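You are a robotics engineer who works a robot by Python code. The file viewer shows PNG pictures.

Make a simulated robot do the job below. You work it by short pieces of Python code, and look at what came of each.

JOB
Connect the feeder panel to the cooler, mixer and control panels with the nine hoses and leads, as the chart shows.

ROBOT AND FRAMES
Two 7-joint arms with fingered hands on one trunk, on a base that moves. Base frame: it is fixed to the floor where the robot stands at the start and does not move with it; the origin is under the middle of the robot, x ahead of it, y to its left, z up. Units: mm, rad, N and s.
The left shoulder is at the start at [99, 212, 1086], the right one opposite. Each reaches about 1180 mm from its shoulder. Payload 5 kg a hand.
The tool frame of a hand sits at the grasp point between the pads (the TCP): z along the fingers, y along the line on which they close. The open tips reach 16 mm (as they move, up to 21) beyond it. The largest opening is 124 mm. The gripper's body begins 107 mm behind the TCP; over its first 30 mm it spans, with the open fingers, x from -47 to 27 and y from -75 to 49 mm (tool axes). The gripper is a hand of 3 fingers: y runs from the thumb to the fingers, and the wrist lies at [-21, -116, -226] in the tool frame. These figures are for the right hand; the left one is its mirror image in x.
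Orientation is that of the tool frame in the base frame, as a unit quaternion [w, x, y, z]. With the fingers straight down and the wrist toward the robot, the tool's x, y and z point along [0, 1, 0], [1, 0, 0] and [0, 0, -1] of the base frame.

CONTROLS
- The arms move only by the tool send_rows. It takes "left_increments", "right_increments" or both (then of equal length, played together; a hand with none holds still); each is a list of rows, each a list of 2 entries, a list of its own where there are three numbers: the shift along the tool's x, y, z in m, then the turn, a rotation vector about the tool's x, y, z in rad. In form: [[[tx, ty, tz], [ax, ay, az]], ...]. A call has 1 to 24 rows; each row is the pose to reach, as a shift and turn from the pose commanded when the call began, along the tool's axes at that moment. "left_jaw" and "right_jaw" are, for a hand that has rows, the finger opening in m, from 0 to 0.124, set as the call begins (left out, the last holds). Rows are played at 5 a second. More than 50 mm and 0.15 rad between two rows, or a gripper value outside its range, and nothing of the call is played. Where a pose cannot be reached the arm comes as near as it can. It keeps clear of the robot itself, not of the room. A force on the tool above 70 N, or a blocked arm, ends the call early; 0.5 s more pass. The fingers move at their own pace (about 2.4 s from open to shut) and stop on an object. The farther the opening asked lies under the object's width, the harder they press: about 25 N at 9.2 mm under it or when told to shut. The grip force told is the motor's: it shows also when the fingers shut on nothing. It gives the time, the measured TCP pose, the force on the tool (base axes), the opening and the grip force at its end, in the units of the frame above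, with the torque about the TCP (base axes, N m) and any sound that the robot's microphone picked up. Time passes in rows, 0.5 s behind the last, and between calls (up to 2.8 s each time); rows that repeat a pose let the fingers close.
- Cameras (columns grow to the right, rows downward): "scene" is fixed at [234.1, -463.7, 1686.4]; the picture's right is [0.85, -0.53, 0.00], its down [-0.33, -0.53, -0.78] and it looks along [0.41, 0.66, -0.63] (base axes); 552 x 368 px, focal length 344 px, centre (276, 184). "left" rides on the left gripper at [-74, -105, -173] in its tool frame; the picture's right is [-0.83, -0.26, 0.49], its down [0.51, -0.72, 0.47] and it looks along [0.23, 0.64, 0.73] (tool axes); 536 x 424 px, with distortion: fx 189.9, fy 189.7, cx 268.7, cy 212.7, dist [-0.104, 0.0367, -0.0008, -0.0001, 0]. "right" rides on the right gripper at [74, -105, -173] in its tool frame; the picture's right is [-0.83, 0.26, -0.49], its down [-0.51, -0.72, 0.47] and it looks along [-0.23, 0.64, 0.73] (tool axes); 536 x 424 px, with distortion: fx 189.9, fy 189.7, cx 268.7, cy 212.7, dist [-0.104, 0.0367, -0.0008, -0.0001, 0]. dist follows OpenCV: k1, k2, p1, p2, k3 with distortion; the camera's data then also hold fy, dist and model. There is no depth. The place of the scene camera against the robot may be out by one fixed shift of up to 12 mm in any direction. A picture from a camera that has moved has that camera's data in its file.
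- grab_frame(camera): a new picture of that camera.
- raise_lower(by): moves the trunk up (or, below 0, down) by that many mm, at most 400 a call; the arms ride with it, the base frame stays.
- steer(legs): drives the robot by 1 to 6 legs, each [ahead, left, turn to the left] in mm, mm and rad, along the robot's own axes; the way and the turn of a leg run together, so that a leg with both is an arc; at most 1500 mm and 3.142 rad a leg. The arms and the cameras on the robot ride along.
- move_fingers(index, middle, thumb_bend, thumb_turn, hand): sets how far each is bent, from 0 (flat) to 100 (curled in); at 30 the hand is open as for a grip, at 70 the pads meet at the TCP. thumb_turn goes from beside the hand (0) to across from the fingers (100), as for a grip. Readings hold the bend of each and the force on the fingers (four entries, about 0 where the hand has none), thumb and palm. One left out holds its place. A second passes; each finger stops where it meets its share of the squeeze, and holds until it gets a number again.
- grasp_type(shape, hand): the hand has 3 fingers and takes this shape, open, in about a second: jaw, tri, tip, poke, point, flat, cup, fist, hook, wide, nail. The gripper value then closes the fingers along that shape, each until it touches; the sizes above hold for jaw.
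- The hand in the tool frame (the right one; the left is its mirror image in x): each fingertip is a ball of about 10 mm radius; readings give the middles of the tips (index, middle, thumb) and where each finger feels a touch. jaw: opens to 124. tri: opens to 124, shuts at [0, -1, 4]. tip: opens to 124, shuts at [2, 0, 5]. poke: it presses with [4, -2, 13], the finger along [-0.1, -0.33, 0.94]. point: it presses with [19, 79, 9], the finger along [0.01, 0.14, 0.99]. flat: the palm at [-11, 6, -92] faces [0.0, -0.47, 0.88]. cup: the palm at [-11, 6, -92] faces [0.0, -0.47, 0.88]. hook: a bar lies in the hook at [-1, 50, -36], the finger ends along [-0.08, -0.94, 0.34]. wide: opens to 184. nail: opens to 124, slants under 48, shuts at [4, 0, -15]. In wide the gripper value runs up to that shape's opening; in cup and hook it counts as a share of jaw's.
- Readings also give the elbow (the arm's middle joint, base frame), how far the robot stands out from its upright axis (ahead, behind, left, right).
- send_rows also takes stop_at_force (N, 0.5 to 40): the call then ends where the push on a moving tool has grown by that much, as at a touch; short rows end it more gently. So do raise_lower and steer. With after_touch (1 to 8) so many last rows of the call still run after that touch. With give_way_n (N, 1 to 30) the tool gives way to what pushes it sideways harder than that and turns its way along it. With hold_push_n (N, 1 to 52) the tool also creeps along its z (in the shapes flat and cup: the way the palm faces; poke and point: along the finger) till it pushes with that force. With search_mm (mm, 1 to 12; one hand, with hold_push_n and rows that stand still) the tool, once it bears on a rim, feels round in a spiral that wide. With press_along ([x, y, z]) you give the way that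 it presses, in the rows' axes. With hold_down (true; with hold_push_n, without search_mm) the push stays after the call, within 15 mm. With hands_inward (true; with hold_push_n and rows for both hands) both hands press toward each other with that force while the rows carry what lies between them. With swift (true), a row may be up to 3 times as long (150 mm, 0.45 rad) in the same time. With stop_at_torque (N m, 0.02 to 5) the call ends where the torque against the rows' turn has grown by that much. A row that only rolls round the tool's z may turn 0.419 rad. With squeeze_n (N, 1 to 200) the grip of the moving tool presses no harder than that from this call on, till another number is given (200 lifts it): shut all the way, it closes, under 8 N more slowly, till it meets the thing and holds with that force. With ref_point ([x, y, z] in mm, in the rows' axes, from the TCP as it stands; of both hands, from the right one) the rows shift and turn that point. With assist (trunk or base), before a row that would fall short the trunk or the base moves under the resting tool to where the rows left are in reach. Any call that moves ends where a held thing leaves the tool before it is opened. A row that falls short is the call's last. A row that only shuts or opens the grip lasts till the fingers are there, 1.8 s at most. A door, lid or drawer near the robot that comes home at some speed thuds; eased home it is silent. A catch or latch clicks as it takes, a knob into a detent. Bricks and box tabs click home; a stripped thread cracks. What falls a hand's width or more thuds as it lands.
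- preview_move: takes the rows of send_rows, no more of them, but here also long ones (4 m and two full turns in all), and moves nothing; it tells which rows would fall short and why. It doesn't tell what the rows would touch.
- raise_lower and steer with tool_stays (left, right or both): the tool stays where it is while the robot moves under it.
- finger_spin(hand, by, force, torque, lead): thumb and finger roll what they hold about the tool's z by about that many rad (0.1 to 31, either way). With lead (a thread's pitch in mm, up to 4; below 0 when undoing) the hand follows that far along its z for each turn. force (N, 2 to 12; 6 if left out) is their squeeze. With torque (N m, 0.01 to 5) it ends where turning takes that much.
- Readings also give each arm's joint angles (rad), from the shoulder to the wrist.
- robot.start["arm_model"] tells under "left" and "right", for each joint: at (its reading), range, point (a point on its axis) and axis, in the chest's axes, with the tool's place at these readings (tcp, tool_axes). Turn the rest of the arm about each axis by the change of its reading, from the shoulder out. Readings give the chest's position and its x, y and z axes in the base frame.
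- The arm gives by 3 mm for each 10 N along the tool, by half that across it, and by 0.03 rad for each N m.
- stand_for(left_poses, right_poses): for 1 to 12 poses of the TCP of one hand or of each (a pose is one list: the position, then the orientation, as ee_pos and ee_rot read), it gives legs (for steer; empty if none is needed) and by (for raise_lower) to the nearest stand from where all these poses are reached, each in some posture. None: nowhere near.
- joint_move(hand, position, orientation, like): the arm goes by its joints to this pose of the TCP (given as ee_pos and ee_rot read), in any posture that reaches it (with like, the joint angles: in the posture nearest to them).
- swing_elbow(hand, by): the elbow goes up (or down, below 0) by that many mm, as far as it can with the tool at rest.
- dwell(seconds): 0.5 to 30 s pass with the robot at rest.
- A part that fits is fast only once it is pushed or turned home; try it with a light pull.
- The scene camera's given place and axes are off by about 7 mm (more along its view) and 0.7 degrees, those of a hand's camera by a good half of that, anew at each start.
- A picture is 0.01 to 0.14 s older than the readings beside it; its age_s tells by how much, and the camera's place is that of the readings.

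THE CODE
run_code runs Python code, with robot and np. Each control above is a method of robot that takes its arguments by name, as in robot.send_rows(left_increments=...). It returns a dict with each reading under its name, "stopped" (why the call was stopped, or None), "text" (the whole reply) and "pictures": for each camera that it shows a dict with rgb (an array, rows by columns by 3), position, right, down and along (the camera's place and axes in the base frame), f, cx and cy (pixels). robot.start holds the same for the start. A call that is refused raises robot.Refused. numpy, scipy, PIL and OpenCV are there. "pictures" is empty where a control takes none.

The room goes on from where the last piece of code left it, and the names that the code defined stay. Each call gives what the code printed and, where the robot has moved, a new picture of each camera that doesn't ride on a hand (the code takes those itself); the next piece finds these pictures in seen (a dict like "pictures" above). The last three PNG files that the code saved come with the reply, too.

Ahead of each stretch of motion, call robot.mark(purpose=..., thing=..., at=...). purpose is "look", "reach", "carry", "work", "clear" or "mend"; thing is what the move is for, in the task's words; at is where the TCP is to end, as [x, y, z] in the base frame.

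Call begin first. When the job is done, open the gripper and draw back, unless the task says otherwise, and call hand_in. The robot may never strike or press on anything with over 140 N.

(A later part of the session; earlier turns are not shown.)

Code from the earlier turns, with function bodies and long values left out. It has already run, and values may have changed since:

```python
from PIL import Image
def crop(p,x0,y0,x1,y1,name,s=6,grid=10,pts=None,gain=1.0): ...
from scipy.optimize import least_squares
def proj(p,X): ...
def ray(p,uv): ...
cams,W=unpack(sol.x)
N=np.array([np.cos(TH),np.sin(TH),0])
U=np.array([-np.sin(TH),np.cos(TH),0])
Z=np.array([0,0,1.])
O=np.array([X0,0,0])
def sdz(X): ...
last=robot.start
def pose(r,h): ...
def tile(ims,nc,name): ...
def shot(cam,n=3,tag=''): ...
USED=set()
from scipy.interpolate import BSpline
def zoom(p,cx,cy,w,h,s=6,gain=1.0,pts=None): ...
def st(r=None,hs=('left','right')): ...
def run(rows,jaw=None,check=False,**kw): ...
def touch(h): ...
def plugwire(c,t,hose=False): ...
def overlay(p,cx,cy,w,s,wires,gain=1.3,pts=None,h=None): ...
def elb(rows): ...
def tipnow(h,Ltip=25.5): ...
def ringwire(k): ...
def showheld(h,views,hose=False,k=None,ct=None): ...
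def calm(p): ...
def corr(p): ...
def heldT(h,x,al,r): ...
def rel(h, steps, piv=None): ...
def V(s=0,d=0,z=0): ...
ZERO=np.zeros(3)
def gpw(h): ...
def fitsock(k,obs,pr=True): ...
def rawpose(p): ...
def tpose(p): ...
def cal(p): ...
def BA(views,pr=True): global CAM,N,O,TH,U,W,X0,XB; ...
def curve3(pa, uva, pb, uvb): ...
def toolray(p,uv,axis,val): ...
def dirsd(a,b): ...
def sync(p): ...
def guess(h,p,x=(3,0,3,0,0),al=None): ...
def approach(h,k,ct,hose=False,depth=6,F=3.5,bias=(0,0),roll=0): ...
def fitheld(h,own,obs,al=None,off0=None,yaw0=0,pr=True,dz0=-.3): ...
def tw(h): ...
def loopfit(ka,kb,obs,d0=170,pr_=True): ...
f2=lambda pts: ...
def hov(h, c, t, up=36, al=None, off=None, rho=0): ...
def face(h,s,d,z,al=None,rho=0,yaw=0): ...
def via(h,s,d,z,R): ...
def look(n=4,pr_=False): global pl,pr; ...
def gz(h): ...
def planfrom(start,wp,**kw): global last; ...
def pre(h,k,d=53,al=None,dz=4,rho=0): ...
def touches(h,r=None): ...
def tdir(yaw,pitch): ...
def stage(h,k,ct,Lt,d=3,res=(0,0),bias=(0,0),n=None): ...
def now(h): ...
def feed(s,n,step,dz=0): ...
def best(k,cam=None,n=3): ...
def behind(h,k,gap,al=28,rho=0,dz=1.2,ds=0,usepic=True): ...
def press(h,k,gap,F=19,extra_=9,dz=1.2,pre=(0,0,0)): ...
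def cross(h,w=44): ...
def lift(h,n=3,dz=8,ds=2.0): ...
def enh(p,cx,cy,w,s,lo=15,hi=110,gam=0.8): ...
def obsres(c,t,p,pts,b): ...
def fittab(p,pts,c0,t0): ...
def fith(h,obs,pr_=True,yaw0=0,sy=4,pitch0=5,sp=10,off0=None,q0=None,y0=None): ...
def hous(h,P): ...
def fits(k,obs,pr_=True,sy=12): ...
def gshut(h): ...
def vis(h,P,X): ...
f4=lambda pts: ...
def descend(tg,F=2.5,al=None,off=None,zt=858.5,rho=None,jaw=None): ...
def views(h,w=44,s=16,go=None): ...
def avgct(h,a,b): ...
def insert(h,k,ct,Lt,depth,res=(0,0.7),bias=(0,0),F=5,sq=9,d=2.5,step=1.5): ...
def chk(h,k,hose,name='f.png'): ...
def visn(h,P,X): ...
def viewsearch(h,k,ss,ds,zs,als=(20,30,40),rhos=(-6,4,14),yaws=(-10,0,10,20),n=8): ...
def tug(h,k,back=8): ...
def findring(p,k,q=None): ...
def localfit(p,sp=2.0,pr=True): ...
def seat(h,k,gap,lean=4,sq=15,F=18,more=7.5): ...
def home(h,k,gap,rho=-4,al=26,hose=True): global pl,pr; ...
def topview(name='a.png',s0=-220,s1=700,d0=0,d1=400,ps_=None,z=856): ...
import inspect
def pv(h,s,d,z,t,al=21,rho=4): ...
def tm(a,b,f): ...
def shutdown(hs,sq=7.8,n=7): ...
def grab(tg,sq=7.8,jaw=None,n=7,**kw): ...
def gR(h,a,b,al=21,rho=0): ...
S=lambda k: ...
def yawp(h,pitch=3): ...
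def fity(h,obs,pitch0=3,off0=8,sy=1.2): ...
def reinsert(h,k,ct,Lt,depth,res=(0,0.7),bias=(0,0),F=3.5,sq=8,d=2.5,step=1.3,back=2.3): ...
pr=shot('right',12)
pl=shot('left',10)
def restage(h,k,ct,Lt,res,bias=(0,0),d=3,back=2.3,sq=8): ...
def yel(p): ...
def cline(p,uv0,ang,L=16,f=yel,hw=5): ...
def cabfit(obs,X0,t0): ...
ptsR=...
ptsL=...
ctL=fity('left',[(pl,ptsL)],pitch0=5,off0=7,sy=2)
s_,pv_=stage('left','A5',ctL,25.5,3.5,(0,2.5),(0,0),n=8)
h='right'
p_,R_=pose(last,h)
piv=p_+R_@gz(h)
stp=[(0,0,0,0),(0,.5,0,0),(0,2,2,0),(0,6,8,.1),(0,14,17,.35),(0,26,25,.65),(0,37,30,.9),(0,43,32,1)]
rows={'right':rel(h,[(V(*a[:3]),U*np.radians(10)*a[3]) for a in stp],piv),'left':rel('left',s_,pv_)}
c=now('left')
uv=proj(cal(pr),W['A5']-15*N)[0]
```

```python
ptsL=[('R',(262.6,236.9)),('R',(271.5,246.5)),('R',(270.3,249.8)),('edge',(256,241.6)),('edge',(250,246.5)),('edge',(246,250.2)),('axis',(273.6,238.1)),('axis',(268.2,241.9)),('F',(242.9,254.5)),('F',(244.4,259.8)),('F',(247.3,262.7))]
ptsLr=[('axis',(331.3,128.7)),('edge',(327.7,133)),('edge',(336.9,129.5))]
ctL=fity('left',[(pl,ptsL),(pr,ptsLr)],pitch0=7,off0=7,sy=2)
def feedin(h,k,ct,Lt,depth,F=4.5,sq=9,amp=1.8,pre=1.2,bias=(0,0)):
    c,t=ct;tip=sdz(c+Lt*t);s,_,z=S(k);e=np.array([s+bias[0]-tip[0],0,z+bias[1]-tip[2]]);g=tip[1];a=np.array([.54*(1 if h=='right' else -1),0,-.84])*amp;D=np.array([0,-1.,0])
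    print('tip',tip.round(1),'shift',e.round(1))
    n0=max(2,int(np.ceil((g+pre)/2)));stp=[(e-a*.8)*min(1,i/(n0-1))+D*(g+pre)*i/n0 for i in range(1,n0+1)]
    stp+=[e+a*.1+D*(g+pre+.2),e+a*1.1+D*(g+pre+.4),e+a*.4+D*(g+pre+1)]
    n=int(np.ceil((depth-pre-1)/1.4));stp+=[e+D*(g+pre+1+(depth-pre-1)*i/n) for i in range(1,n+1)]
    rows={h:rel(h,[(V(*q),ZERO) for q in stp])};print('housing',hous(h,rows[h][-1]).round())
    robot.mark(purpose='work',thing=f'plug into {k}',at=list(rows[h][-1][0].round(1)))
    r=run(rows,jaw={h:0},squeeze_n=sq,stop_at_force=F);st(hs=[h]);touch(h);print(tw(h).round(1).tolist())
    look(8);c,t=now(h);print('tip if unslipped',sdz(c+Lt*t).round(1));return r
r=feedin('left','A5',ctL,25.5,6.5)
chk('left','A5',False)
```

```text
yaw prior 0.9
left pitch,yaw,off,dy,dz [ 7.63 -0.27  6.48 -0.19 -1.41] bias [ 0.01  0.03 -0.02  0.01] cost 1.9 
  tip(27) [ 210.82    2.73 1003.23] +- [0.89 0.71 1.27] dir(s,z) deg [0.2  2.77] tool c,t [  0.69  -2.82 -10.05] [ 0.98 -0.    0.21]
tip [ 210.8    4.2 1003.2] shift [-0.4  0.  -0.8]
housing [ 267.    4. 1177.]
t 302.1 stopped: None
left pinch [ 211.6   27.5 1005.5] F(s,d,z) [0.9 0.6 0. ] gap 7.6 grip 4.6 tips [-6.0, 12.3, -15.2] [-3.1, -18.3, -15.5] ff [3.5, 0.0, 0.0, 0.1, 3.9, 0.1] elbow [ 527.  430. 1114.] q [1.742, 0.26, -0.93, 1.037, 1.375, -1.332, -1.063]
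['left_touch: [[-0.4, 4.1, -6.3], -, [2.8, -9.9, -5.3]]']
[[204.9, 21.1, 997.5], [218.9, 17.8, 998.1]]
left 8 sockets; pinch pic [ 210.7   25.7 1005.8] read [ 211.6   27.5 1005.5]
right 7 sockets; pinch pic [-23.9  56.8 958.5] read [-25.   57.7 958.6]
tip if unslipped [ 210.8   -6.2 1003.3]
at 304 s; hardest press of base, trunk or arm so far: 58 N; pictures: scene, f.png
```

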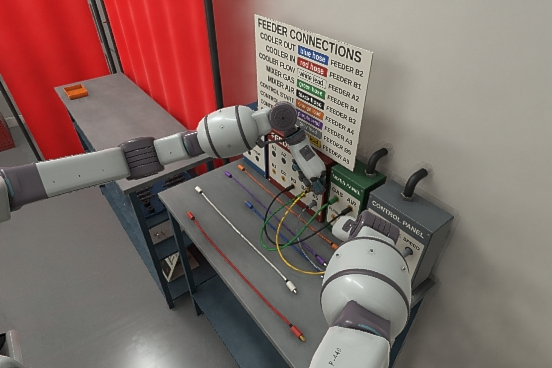

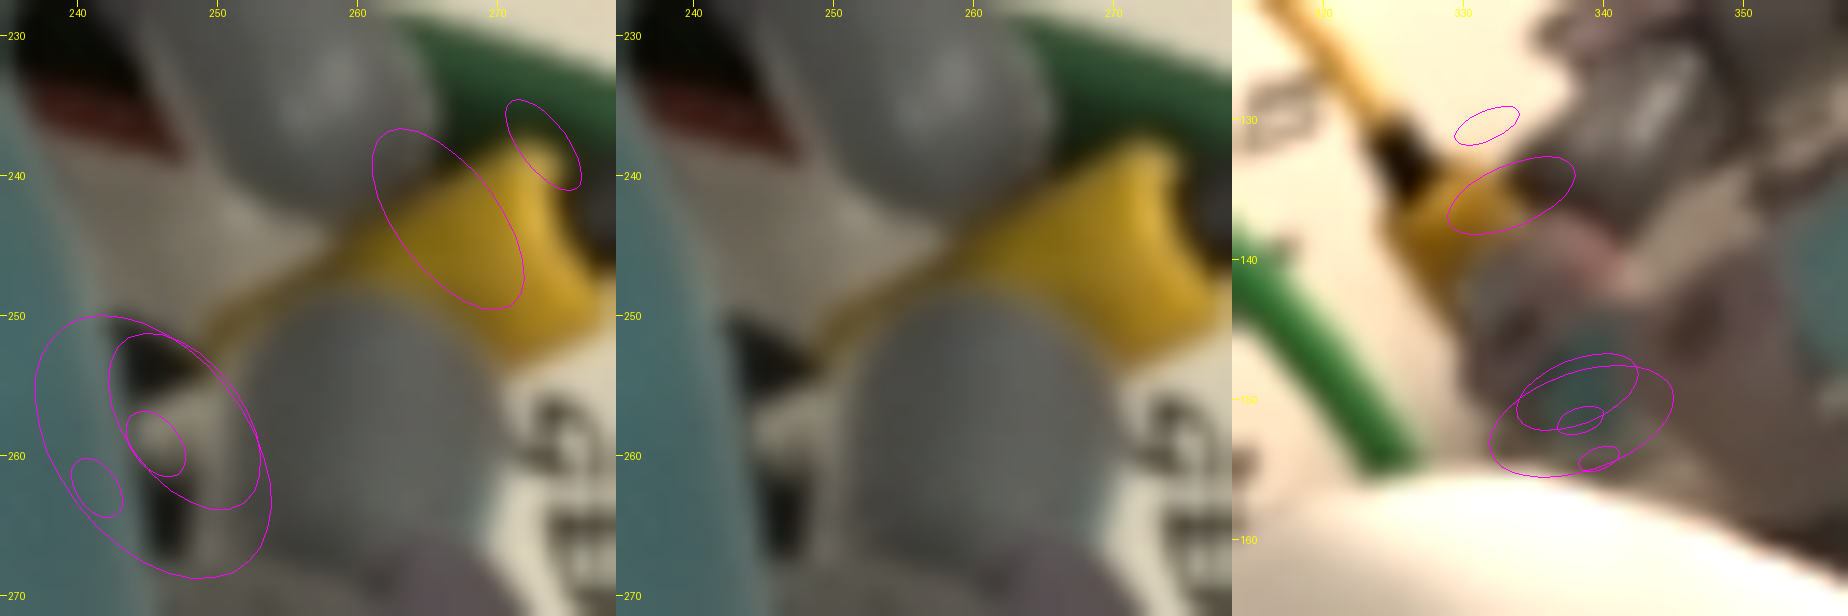

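```python
look(10)
uv=proj(cal(pr),W['A5']-25*N)[0]
tile([zoom(pl,264,250,50,44,18,1.7),zoom(pr,uv[0]-4,uv[1]-3,38,34,24,1.5)],2,'a.png')
tile([Image.fromarray(np.clip(p['rgb']*g,0,255).astype(np.uint8)).resize((938,742),Image.LANCZOS) for p,g in ((pl,1.3),(pr,1.4))],2,'b.png')
print(last['text'][:900])
```

```text
left 8 sockets; pinch pic [ 210.7   25.7 1005.8] read [ 211.6   27.5 1005.5]
right 7 sockets; pinch pic [-23.9  56.8 958.5] read [-25.   57.7 958.6]
t: 302.1
left_ee_pos: [772.2, 206.3, 991.7]
left_ee_rot: [-0.033, 0.99, 0.049, 0.13]
left_wrist_force: [-0.7, 0.8, 0.0]
left_wrist_torque: [-0.01, 0.01, 0.05]
left_finger_gap: 7.6
left_grasp_force: 4.6
left_shape: nail
left_bend: [75.0, 99.0, 50.0, 100.0]
left_finger forces: [3.5, 0.0, 0.0, 0.1, 3.9, 0.1]
left_fingertips: [[-6.0, 12.3, -15.2], [12.3, -4.2, -66.9], [-3.1, -18.3, -15.5]]
left_touch: [[-0.4, 4.1, -6.3], -, [2.8, -9.9, -5.3]]
left_joint angles: [1.742, 0.26, -0.93, 1.037, 1.375, -1.332, -1.063]
left_elbow: [331.1, 480.3, 1114.5]
right_ee_pos: [769.4, -30.4, 947.5]
right_ee_rot: [0.285, -0.02, 0.958, -0.023]
right_wrist_force: [-0.9, -0.2, -0.6]
right_wrist_torque: [0.01, 0.0, 0.04]
right_finger_gap: 22.1
right_grasp_force: 0.1
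right_shape: nail
right_bend: [72.0, 93.0, 50.0, 100.0]
right_finger forces: [0.0, 0.0, 0.1, 0.0, 0.0, 0.0]
right_fingertips: [[5.2, 20.6, -14.2], [-1
at 304 s; hardest press of base, trunk or arm so far: 58 N; pictures: a.png, b.png
```

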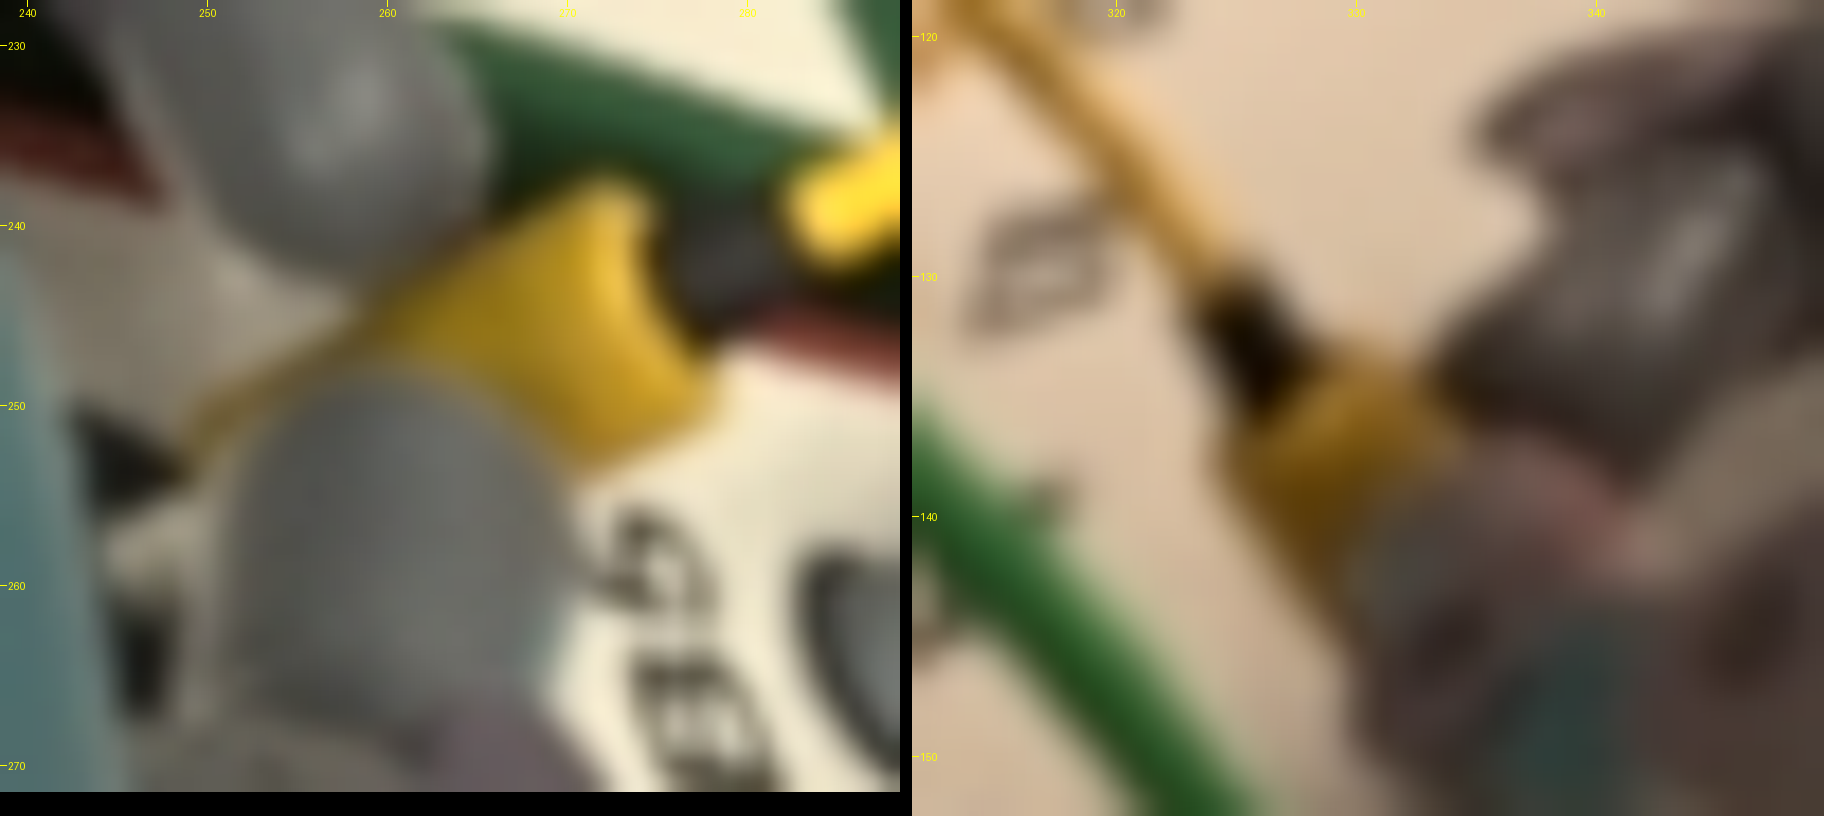

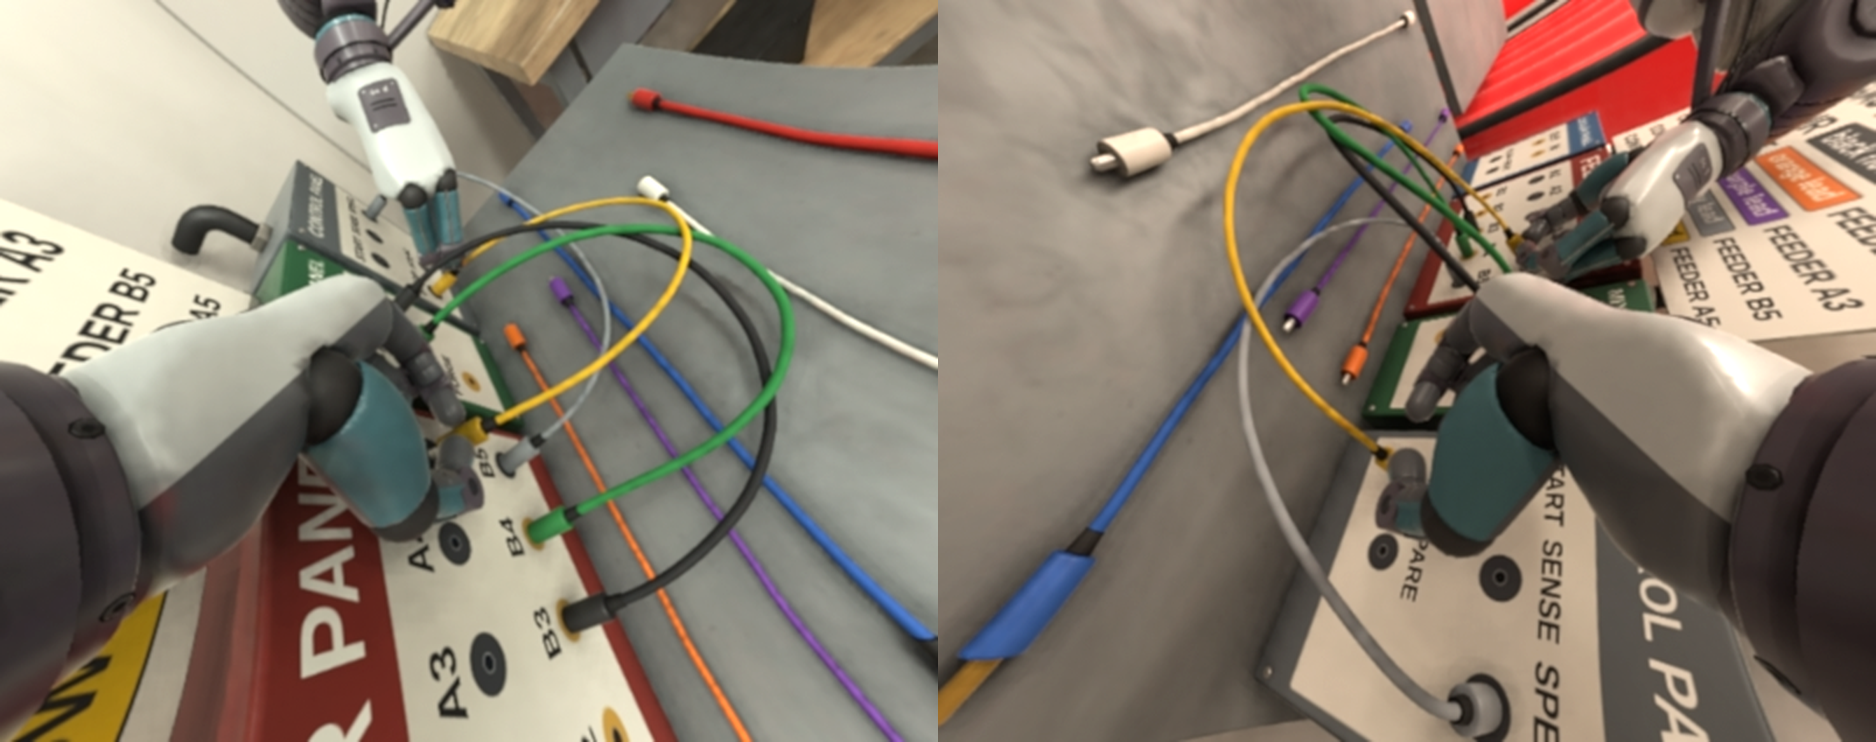

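```python
ptsL=[('R',(272,237.3)),('R',(274.3,238)),('R',(278.5,249)),('edge',(275.5,252.5)),('edge',(272,254.2)),('edge',(267,239.6)),('edge',(260,243.9)),('edge',(254,247.4)),('axis',(284.3,239.4)),('axis',(278.3,242.2)),('F',(249,251.7)),('F',(248.6,254)),('axis',(246.5,258.3))]
ptsLr=[('axis',(323.6,130)),('axis',(326,133.5)),('edge',(325.5,140.7)),('edge',(329,145.2)),('edge',(333.5,135)),('R',(324,137)),('R',(330.5,132.6))]
ca=fith('left',[(pl,ptsL),(pr,ptsLr)],pitch0=20,off0=-2,yaw0=4,sy=5)
cs=fits('A5',[(pl,ptsL),(pr,ptsLr)],sy=25)
print(sdz(ca[0]+25.5*ca[1]),S('A5'))
tile([overlay(pl,264,250,50,18,plugwire(*ca)+ringwire('A5'),1.7,h=44),overlay(pr,uv[0]-4,uv[1]-3,38,24,plugwire(*ca)+ringwire('A5'),1.5,h=34)],2,'a.png')
```

```text
left pitch,yaw,off,dy,dz [21.75  1.33 -1.42 -0.38 -0.55] bias [-0.27  0.07 -0.51 -0.71] cost 10.2 
  tip(27) [ 210.65   -1.8  1003.39] +- [0.63 0.56 0.87] dir(s,z) deg [-2.12 16.78] tool c,t [-5.64 -3.44 -5.04] [ 1.    0.02 -0.03]
gap,yaw,pitch [ 9.15 -1.99 16.87] mouth [ 0.01 -0.  ] bias [ 0.11 -0.06  0.32  0.05] cost 8.5 sd [0.49 0.74 0.98]
[ 210.7    -0.37 1002.96] [ 210.44   -0.   1002.34]
at 304 s; hardest press of base, trunk or arm so far: 58 N; pictures: a.png
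```

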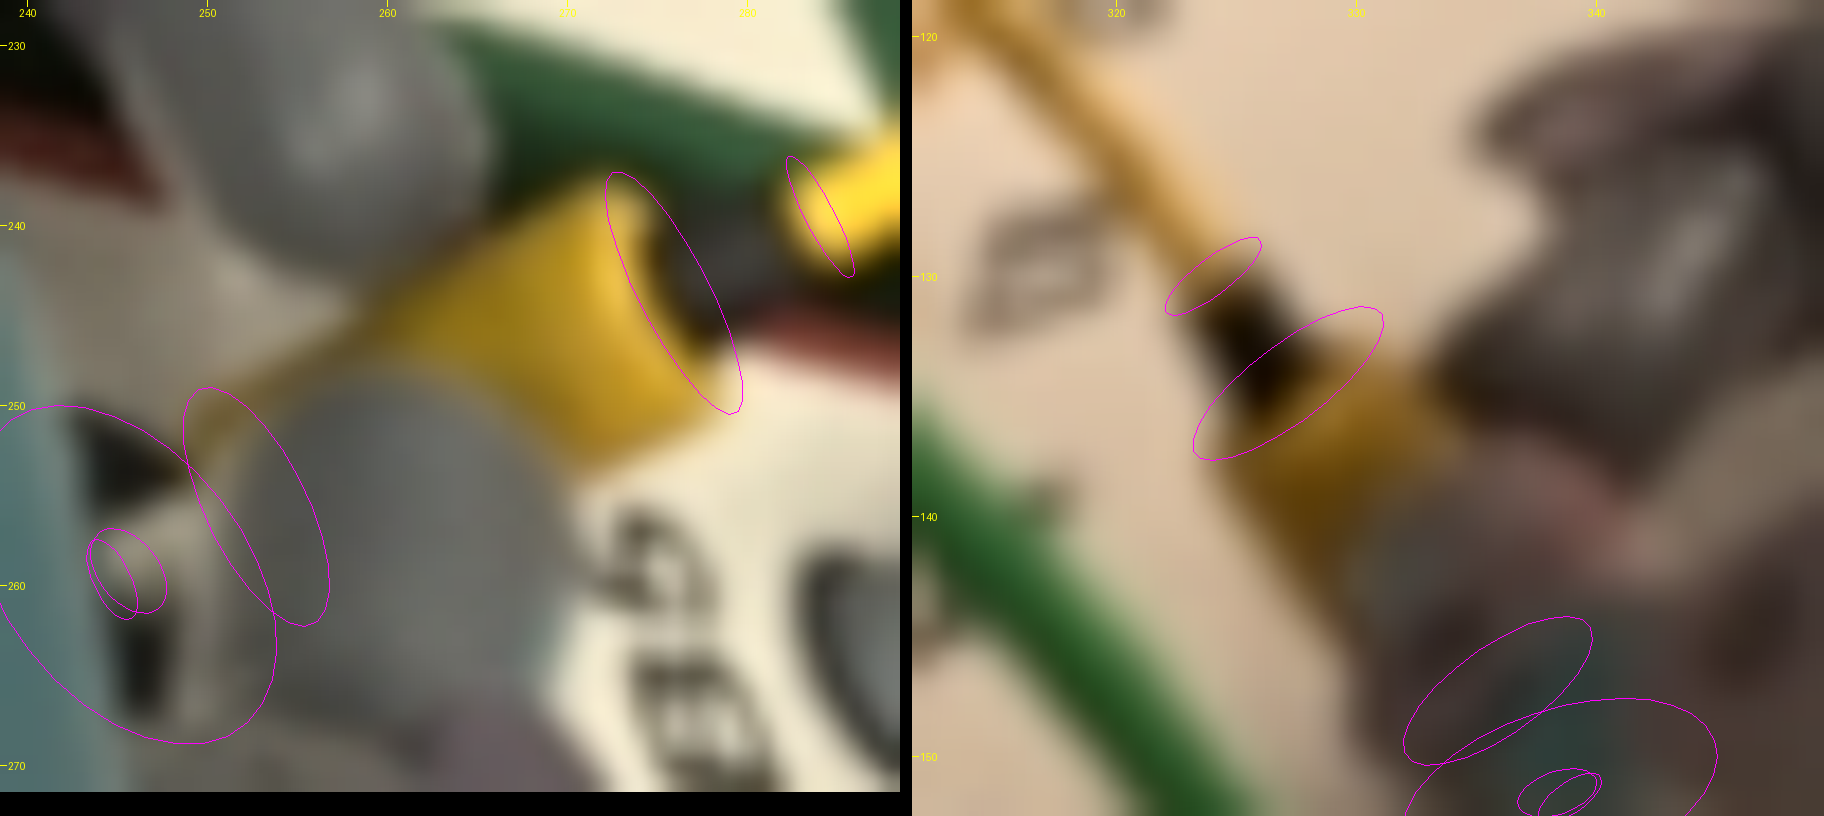

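```python
h='left';p_,R_=pose(last,h);piv=p_+R_@touches(h).mean(0)
stp=[(0,-.7,.2,1),(0,-1,1.0,2.5),(-.2,-1,2.5,4.5),(-.4,-1,4.2,6.5),(-.6,-1,5.7,8.5),(-.7,-1,6.7,10),(-.7,-1,7,11)]
rows={h:rel(h,[(V(*a[:3]),-U*np.radians(a[3])) for a in stp],piv)}
robot.mark(purpose='mend',thing='yellow plug into A5',at=list(rows[h][-1][0].round(1)))
r=run(rows,jaw={h:0},squeeze_n=8,hold_push_n=2.3,press_along=[float(v) for v in R_.T@N]);st(hs=[h]);touch(h);print(tw(h));look(10)
tile([overlay(pl,264,250,50,18,ringwire('A5'),1.7,h=44),zoom(pr,uv[0]-4,uv[1]-3,38,34,24,1.5)],2,'a.png')
```

```text
>> stopped in row 6 (left hand): the held thing left the tool; the commanded pose is now the measured one
t 305.2 stopped: stopped in row 6 (left hand): the held thing left the tool; the commanded pose is now the measured one
left pinch [ 207.9   24.1 1009.4] F(s,d,z) [ 0.4  0.9 -0.1] gap 0.2 grip 1.3 tips [-6.0, 6.7, -14.7] [-2.5, -10.7, -16.5] ff [0.1, 0.0, 0.0, 0.1, 0.1, 0.0] elbow [ 545.  436. 1100.] q [1.71, 0.3, -0.932, 1.148, 1.311, -1.253, -1.047]
[]
[]
left 9 sockets; pinch pic [ 209.1   24.1 1009.8] read [ 207.9   24.1 1009.4]
right 7 sockets; pinch pic [-24.   56.9 958.5] read [-25.6  57.6 958.3]
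at 305 s; hardest press of base, trunk or arm so far: 58 N; pictures: scene, a.png
```

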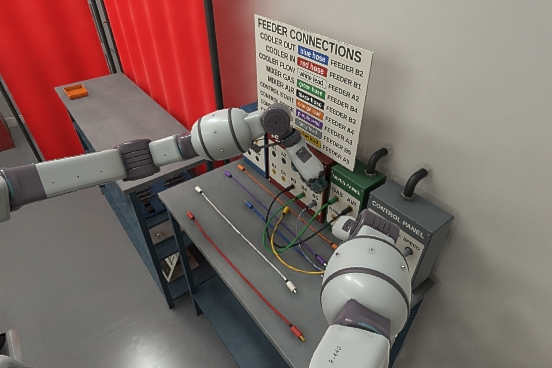

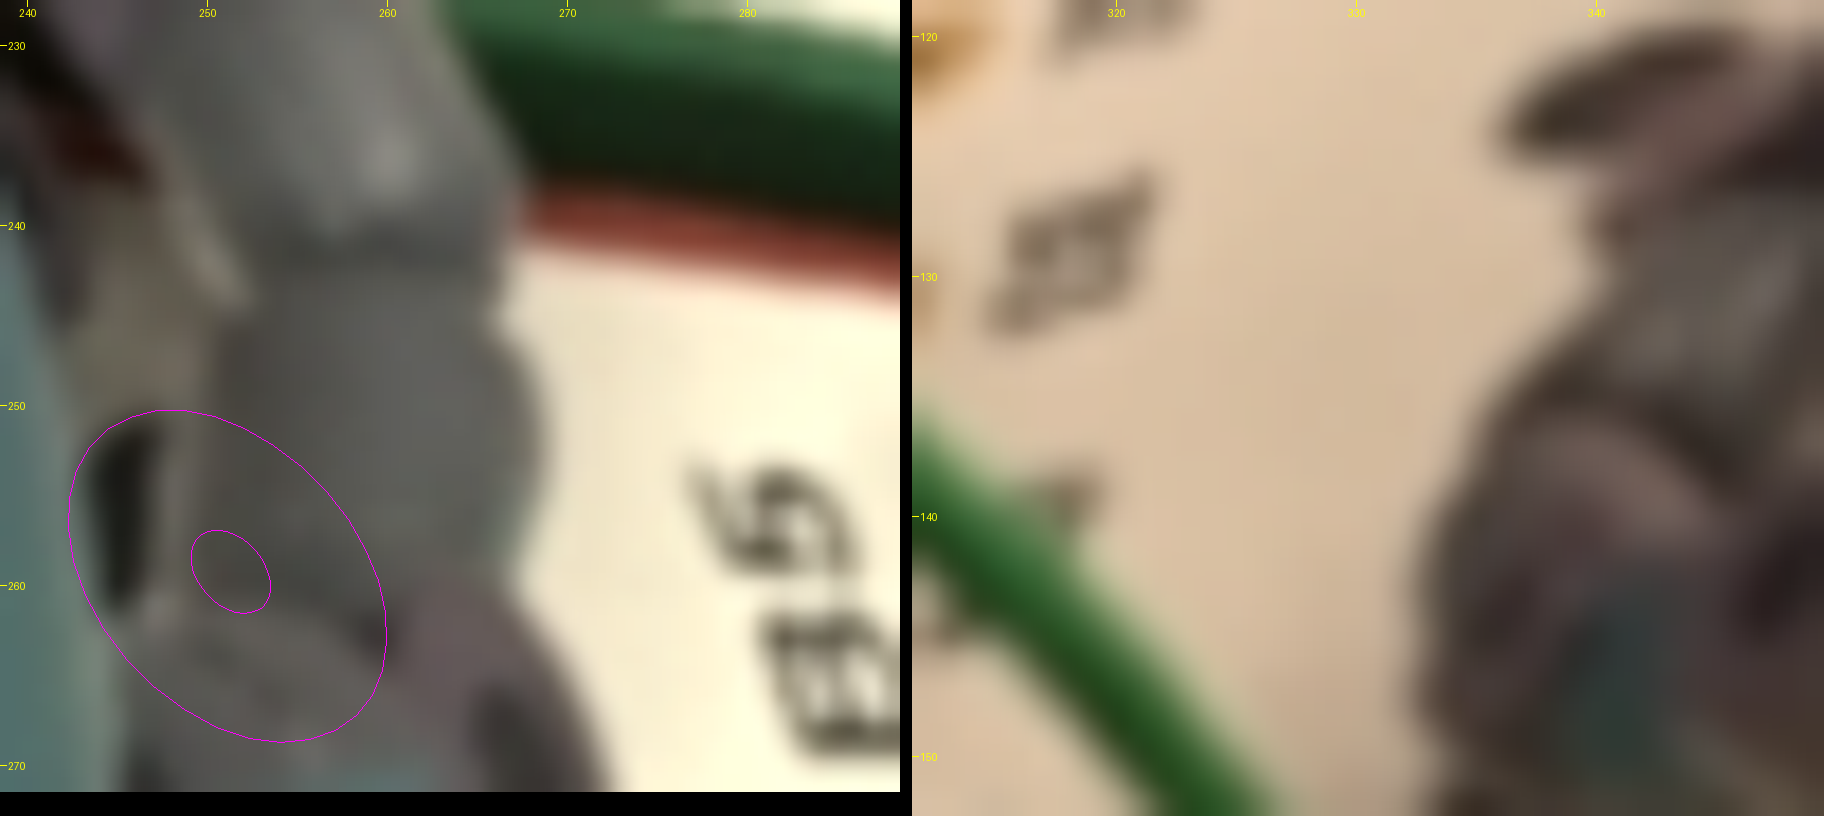

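```python
ps=shot('scene',6)
tile([Image.fromarray(np.clip(p['rgb']*g,0,255).astype(np.uint8)).resize((938,742),Image.LANCZOS) for p,g in ((pl,1.3),(pr,1.4))],2,'b.png')
crop(ps,240,165,350,285,'a.png',s=10,gain=1.4)
```

```text
at 305 s; hardest press of base, trunk or arm so far: 58 N; pictures: b.png, a.png
```

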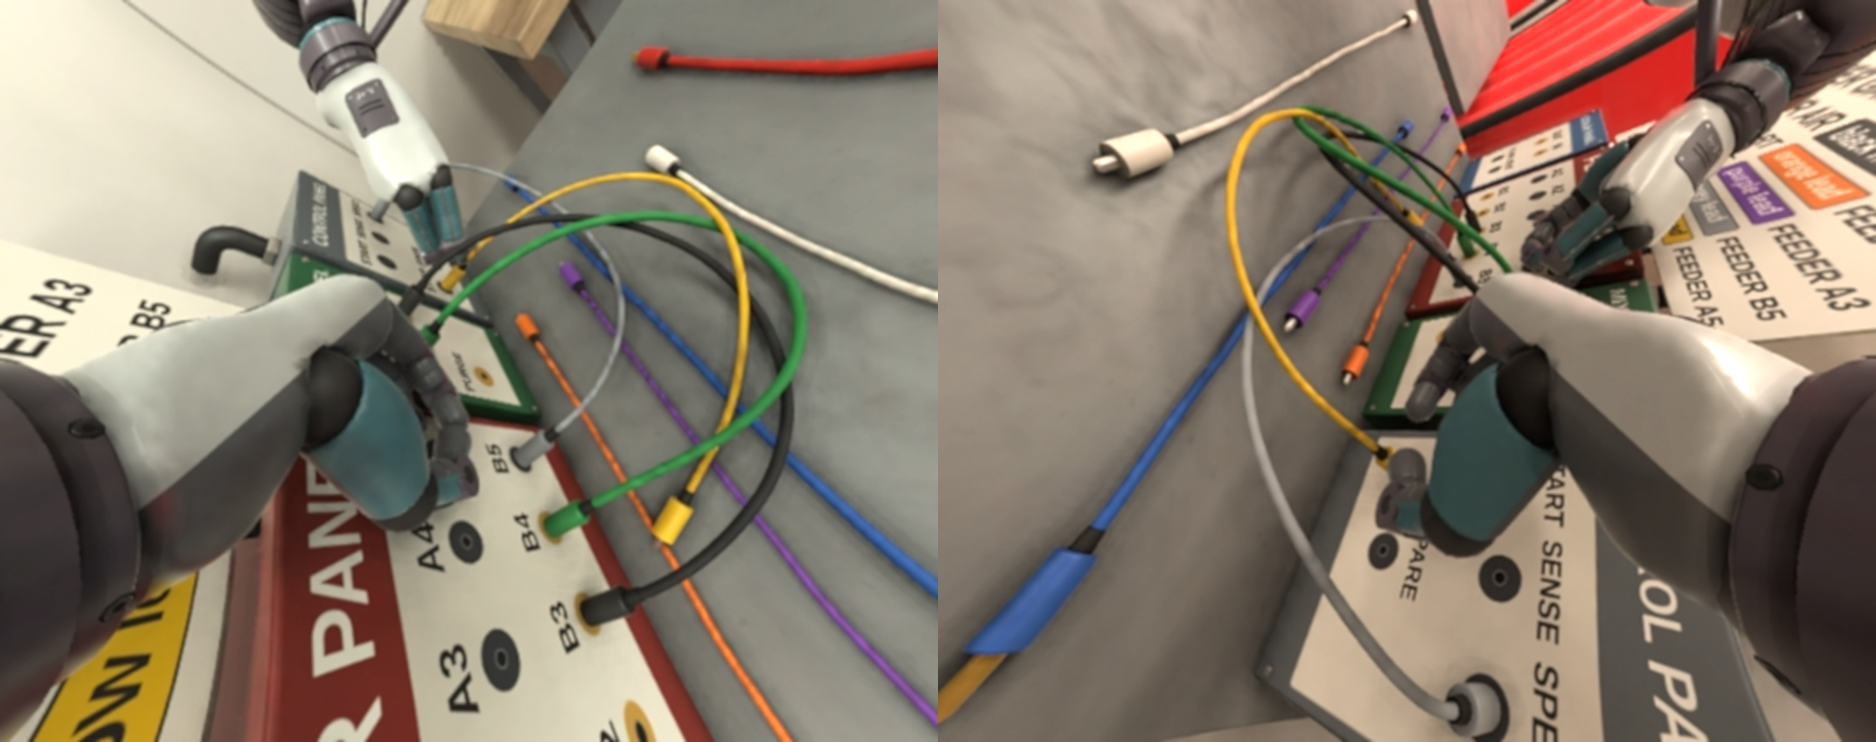

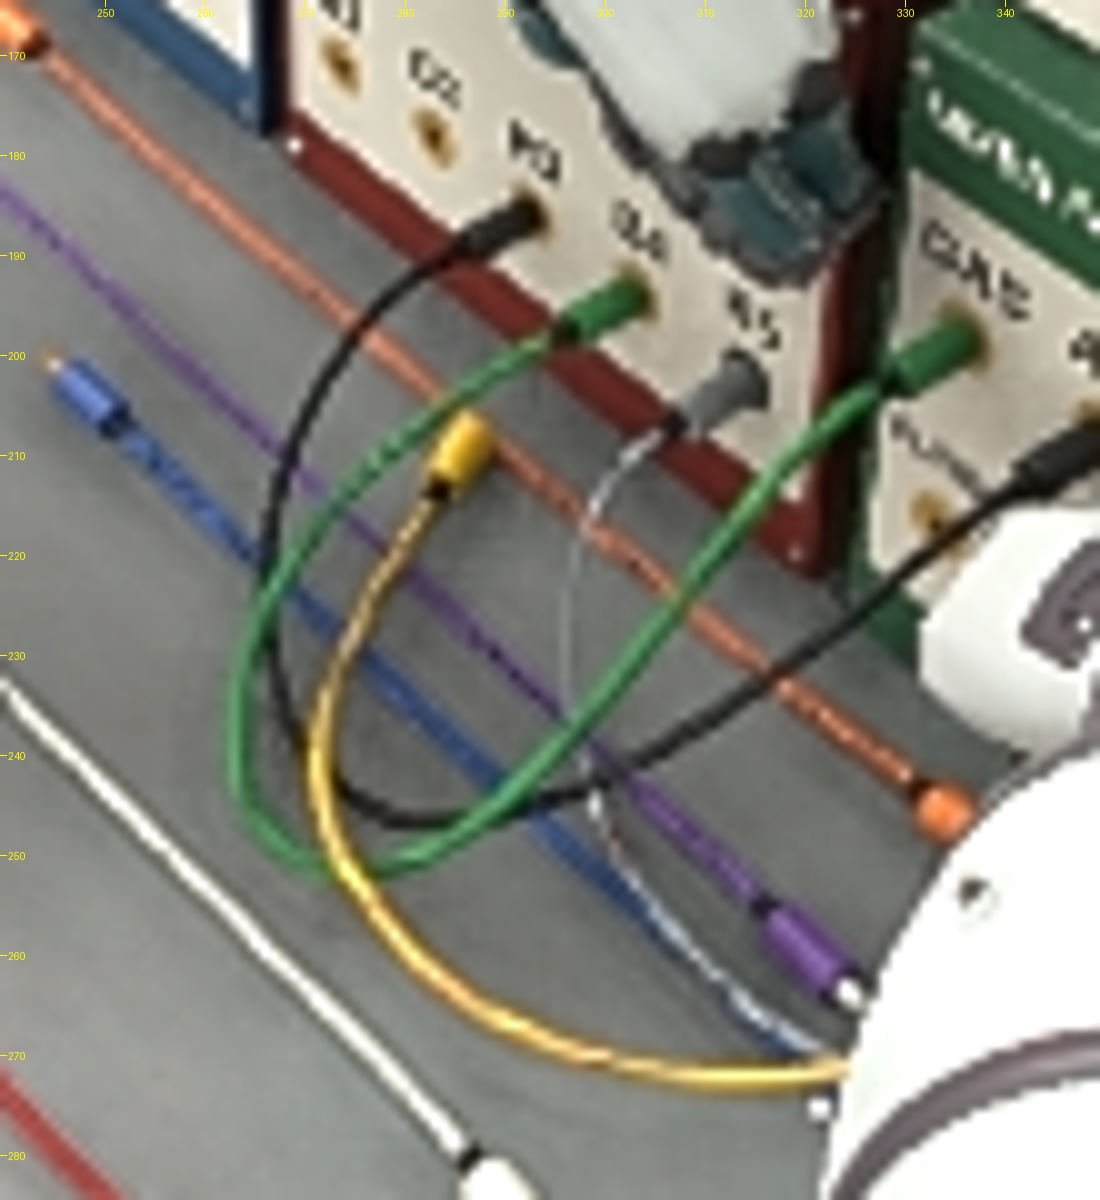

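```python
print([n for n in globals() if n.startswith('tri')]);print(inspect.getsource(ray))
def tri3(obs):
    A=np.zeros((3,3));b=np.zeros(3)
    for p,uv in obs:
        q=cal(p);d=ray(q,np.array(uv,float));d=d/np.linalg.norm(d);M=(np.eye(3)-np.outer(d,d))/np.linalg.norm(q['position']-W['B5'])**2*q['f']**2;A+=M;b+=M@q['position']
    X=np.linalg.solve(A,b);return X,[(proj(cal(p),X)[0]-uv).round(1).tolist() for p,uv in obs]
localfit(ps)
crop(pl,350,85,475,325,'a.png',s=6,gain=1.4)
crop(pr,160,50,330,170,'b.png',s=10,gain=1.7)
```

```text
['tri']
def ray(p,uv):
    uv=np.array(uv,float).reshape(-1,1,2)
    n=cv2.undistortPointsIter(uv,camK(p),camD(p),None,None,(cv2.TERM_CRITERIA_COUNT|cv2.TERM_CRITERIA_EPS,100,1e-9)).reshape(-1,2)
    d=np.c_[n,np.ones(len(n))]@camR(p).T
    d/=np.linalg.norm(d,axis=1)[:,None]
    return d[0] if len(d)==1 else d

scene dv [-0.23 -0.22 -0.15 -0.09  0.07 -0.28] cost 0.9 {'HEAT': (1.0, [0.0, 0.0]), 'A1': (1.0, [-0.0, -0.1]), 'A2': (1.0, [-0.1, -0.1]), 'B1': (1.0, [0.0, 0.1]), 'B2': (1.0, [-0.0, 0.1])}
at 305 s; hardest press of base, trunk or arm so far: 58 N; pictures: a.png, b.png
```

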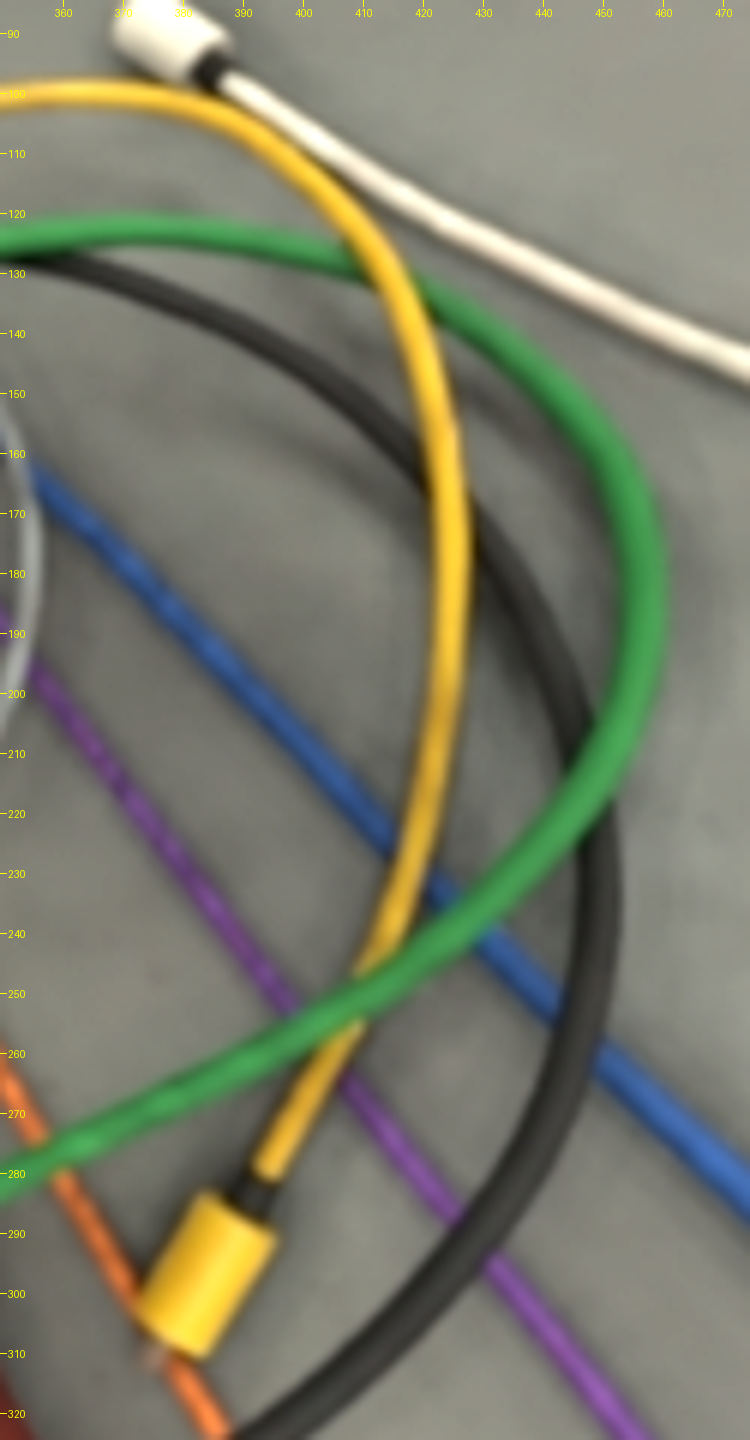

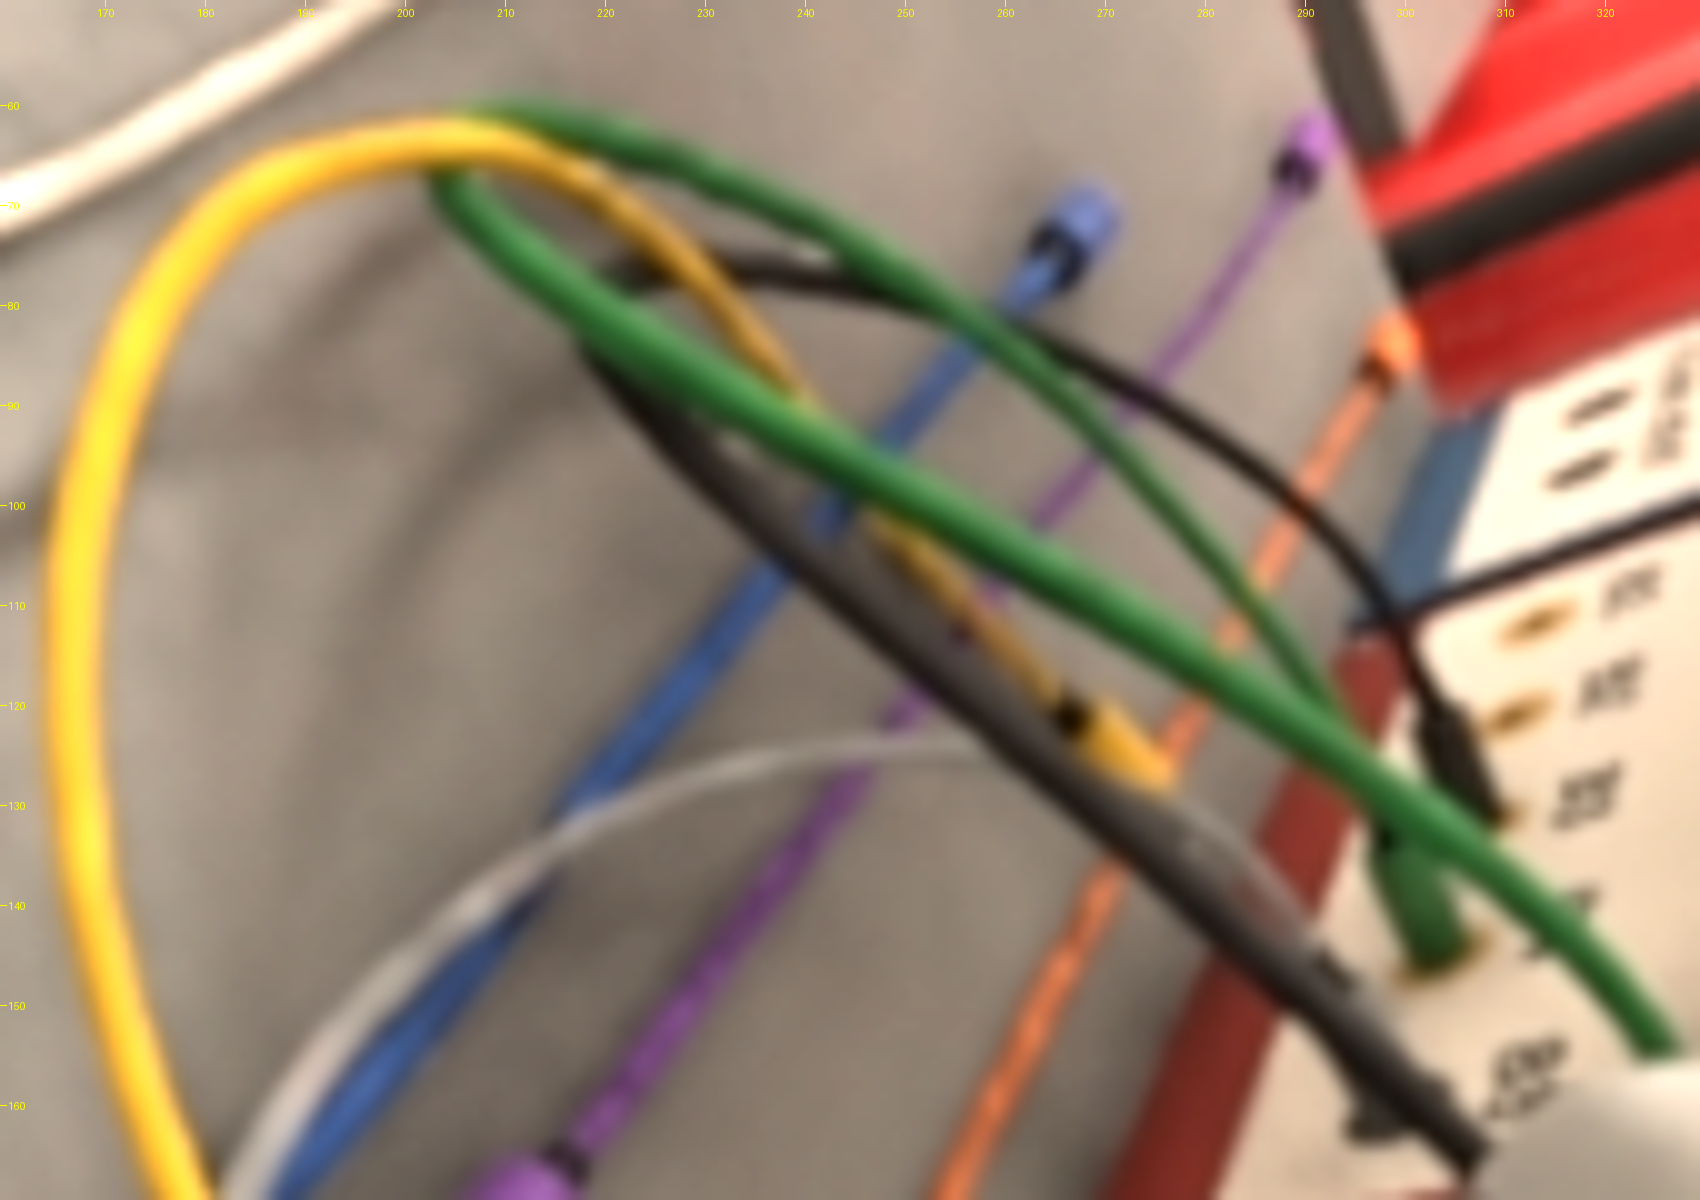

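```python
X,e=tri3([(pl,(391.8,283)),(pr,(266.5,121.3)),(ps,(283.4,213.4))]);print('collar',sdz(X).round(1),e)
X2,e=tri3([(pl,(378,306)),(pr,(275,127)),(ps,(287,207.3))]);print('front',sdz(X2).round(1),e)
def curvefit(init,obs,fix=(0,0),sm=30,n=21):
    init=np.array(init,float);a,b=fix;nc=len(init)
    def mk(x):
        C=init.copy();C[a:nc-b]=x.reshape(-1,3);t=np.r_[[0]*3,np.linspace(0,1,nc-2),[1]*3]
        return BSpline(t,C,3)(np.linspace(0,1,300)),C
    def f(x):
        Q,C=mk(x);X=O+Q[:,:1]*U-Q[:,1:2]*N+Q[:,2:]*Z;res=[]
        for p,pts in obs:
            uv=proj(cal(p),X);A,B=uv[:-1],uv[1:];D=B-A
            for q in np.array(pts,float):
                t=np.clip(((q-A)*D).sum(1)/(D*D).sum(1),0,1);e=A+t[:,None]*D-q;i=(e*e).sum(1).argmin();res.append((D[i,0]*e[i,1]-D[i,1]*e[i,0])/np.linalg.norm(D[i]))
        return np.r_[res,(np.diff(C[1:-1],3,axis=0)/sm).ravel(),(x-init[a:nc-b].ravel())/100]
    s=least_squares(f,init[a:nc-b].ravel());Q,_=mk(s.x);L_=np.r_[0,np.cumsum(np.linalg.norm(np.diff(Q,axis=0),axis=1))]
    out=np.array([np.interp(np.linspace(0,L_[-1],n),L_,Q[:,j]) for j in range(3)]).T
    print('len %.0f cost %.1f'%(L_[-1],s.cost));print(out.round().astype(int).tolist());return out
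yl=[(395,277),(402,264),(414,238),(421,215),(424.5,190),(424.5,165),(421,143),(412,124),(398,110),(382,102),(362,99.7),(340,103.5),(320,113),(300,126)]
yr=[(263,117.5),(255,109),(249,103.5),(237,87),(228,76),(218,67.5),(205,63.5),(190,66),(178,76),(171,88),(167.3,105),(167.5,130),(172,152),(178,169),(195,198),(215,223),(240,248)]
ys=[(281,218),(276.5,225.5),(273,233),(271.5,240),(273,248),(277.5,256),(285,263.5),(295,269),(307,272),(320,272)]
YC=curvefit([(-26,30,922),(-26,55,921),(-15,140,910),(50,220,895),(150,240,885),(240,195,882),(275,125,875),tuple(sdz(X))],[(pl,yl),(pr,yr),(ps,ys)],(2,1))
gl=[(352,280.5),(380,267),(410,249.5),(437,228),(452,207),(457,183),(452,160),(437,141),(415,129.5),(390,124),(365,122.5),(330,128),(300,142),(270,166)]
gr=[(290,118),(275,98),(260,83),(243,73),(225,65),(210,61.5),(204,68),(212,78),(228,87.5),(250,99),(275,113),(300,130),(318,146)]
gs=[(291,201),(280,209.5),(270,219),(264.5,230),(263.3,240),(267,248),(275,251.5),(283,249),(292,242),(302,231),(312,218.5),(322,207)]
GC=curvefit([(266.4,30,922.4),(266.4,55,921),(265,130,905),(240,215,882),(175,235,880),(130,170,930),(121,60,1000),(120.7,30,1002.3)],[(pl,gl),(pr,gr),(ps,gs)],(1,1))
bl=[(400,318.5),(420,303),(437,281),(447,257),(449,232),(445,205),(433,180),(415,158),(395,143.5),(372,132),(340,124.5),(300,127),(270,141)]
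br=[(298,110),(288,98),(272,88),(250,79),(235,76),(222,77.5),(221,88),(235,102),(255,119),(280,141),(300,160)]
bs=[(281,192.5),(273,201),(267.7,212),(266.2,224),(268.5,235),(274,244),(282,246.5),(295,244.5),(306,239),(322,228),(336,217)]
BC=curvefit([(322.5,30,922.4),(322.5,55,921),(310,130,900),(250,195,880),(160,205,890),(90,150,950),(66,60,1000),(64.7,30,1002.3)],[(pl,bl),(pr,br),(ps,bs)],(1,1))
```

```text
collar [283.1  74.3 858.5] [[-0.7, 0.3], [-0.2, -0.6], [-0.1, 0.6]]
front [299.3  46.2 862.9] [[0.4, -0.2], [0.4, 0.6], [-0.4, -0.1]]
len 510 cost 5.9
[[-26, 30, 922], [-25, 55, 918], [-21, 80, 912], [-16, 104, 905], [-9, 128, 899], [0, 151, 895], [14, 173, 893], [30, 192, 893], [51, 207, 893], [74, 217, 892], [99, 222, 892], [125, 222, 890], [150, 217, 888], [173, 208, 884], [194, 194, 879], [213, 178, 873], [229, 160, 866], [245, 140, 861], [258, 119, 858], [271, 97, 857], [283, 74, 858]]
len 518 cost 9.1
[[266, 30, 922], [268, 55, 918], [269, 81, 913], [269, 106, 907], [267, 131, 899], [262, 155, 890], [251, 176, 880], [236, 194, 870], [216, 209, 866], [192, 219, 867], [167, 220, 874], [145, 213, 886], [128, 200, 901], [118, 184, 918], [113, 166, 936], [112, 148, 954], [113, 127, 970], [115, 105, 983], [117, 81, 992], [119, 56, 999], [121, 30, 1002]]
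len 514 cost 3.8
[[322, 30, 922], [321, 56, 921], [318, 81, 916], [311, 104, 907], [301, 125, 896], [287, 143, 886], [269, 160, 878], [247, 173, 874], [224, 184, 873], [199, 190, 875], [174, 192, 881], [150, 190, 890], [129, 184, 903], [111, 173, 918], [97, 160, 935], [86, 144, 952], [78, 125, 966], [72, 103, 978], [68, 79, 988], [66, 55, 996], [65, 30, 1002]]
at 305 s; hardest press of base, trunk or arm so far: 58 N; pictures: none, as the robot has not moved
```

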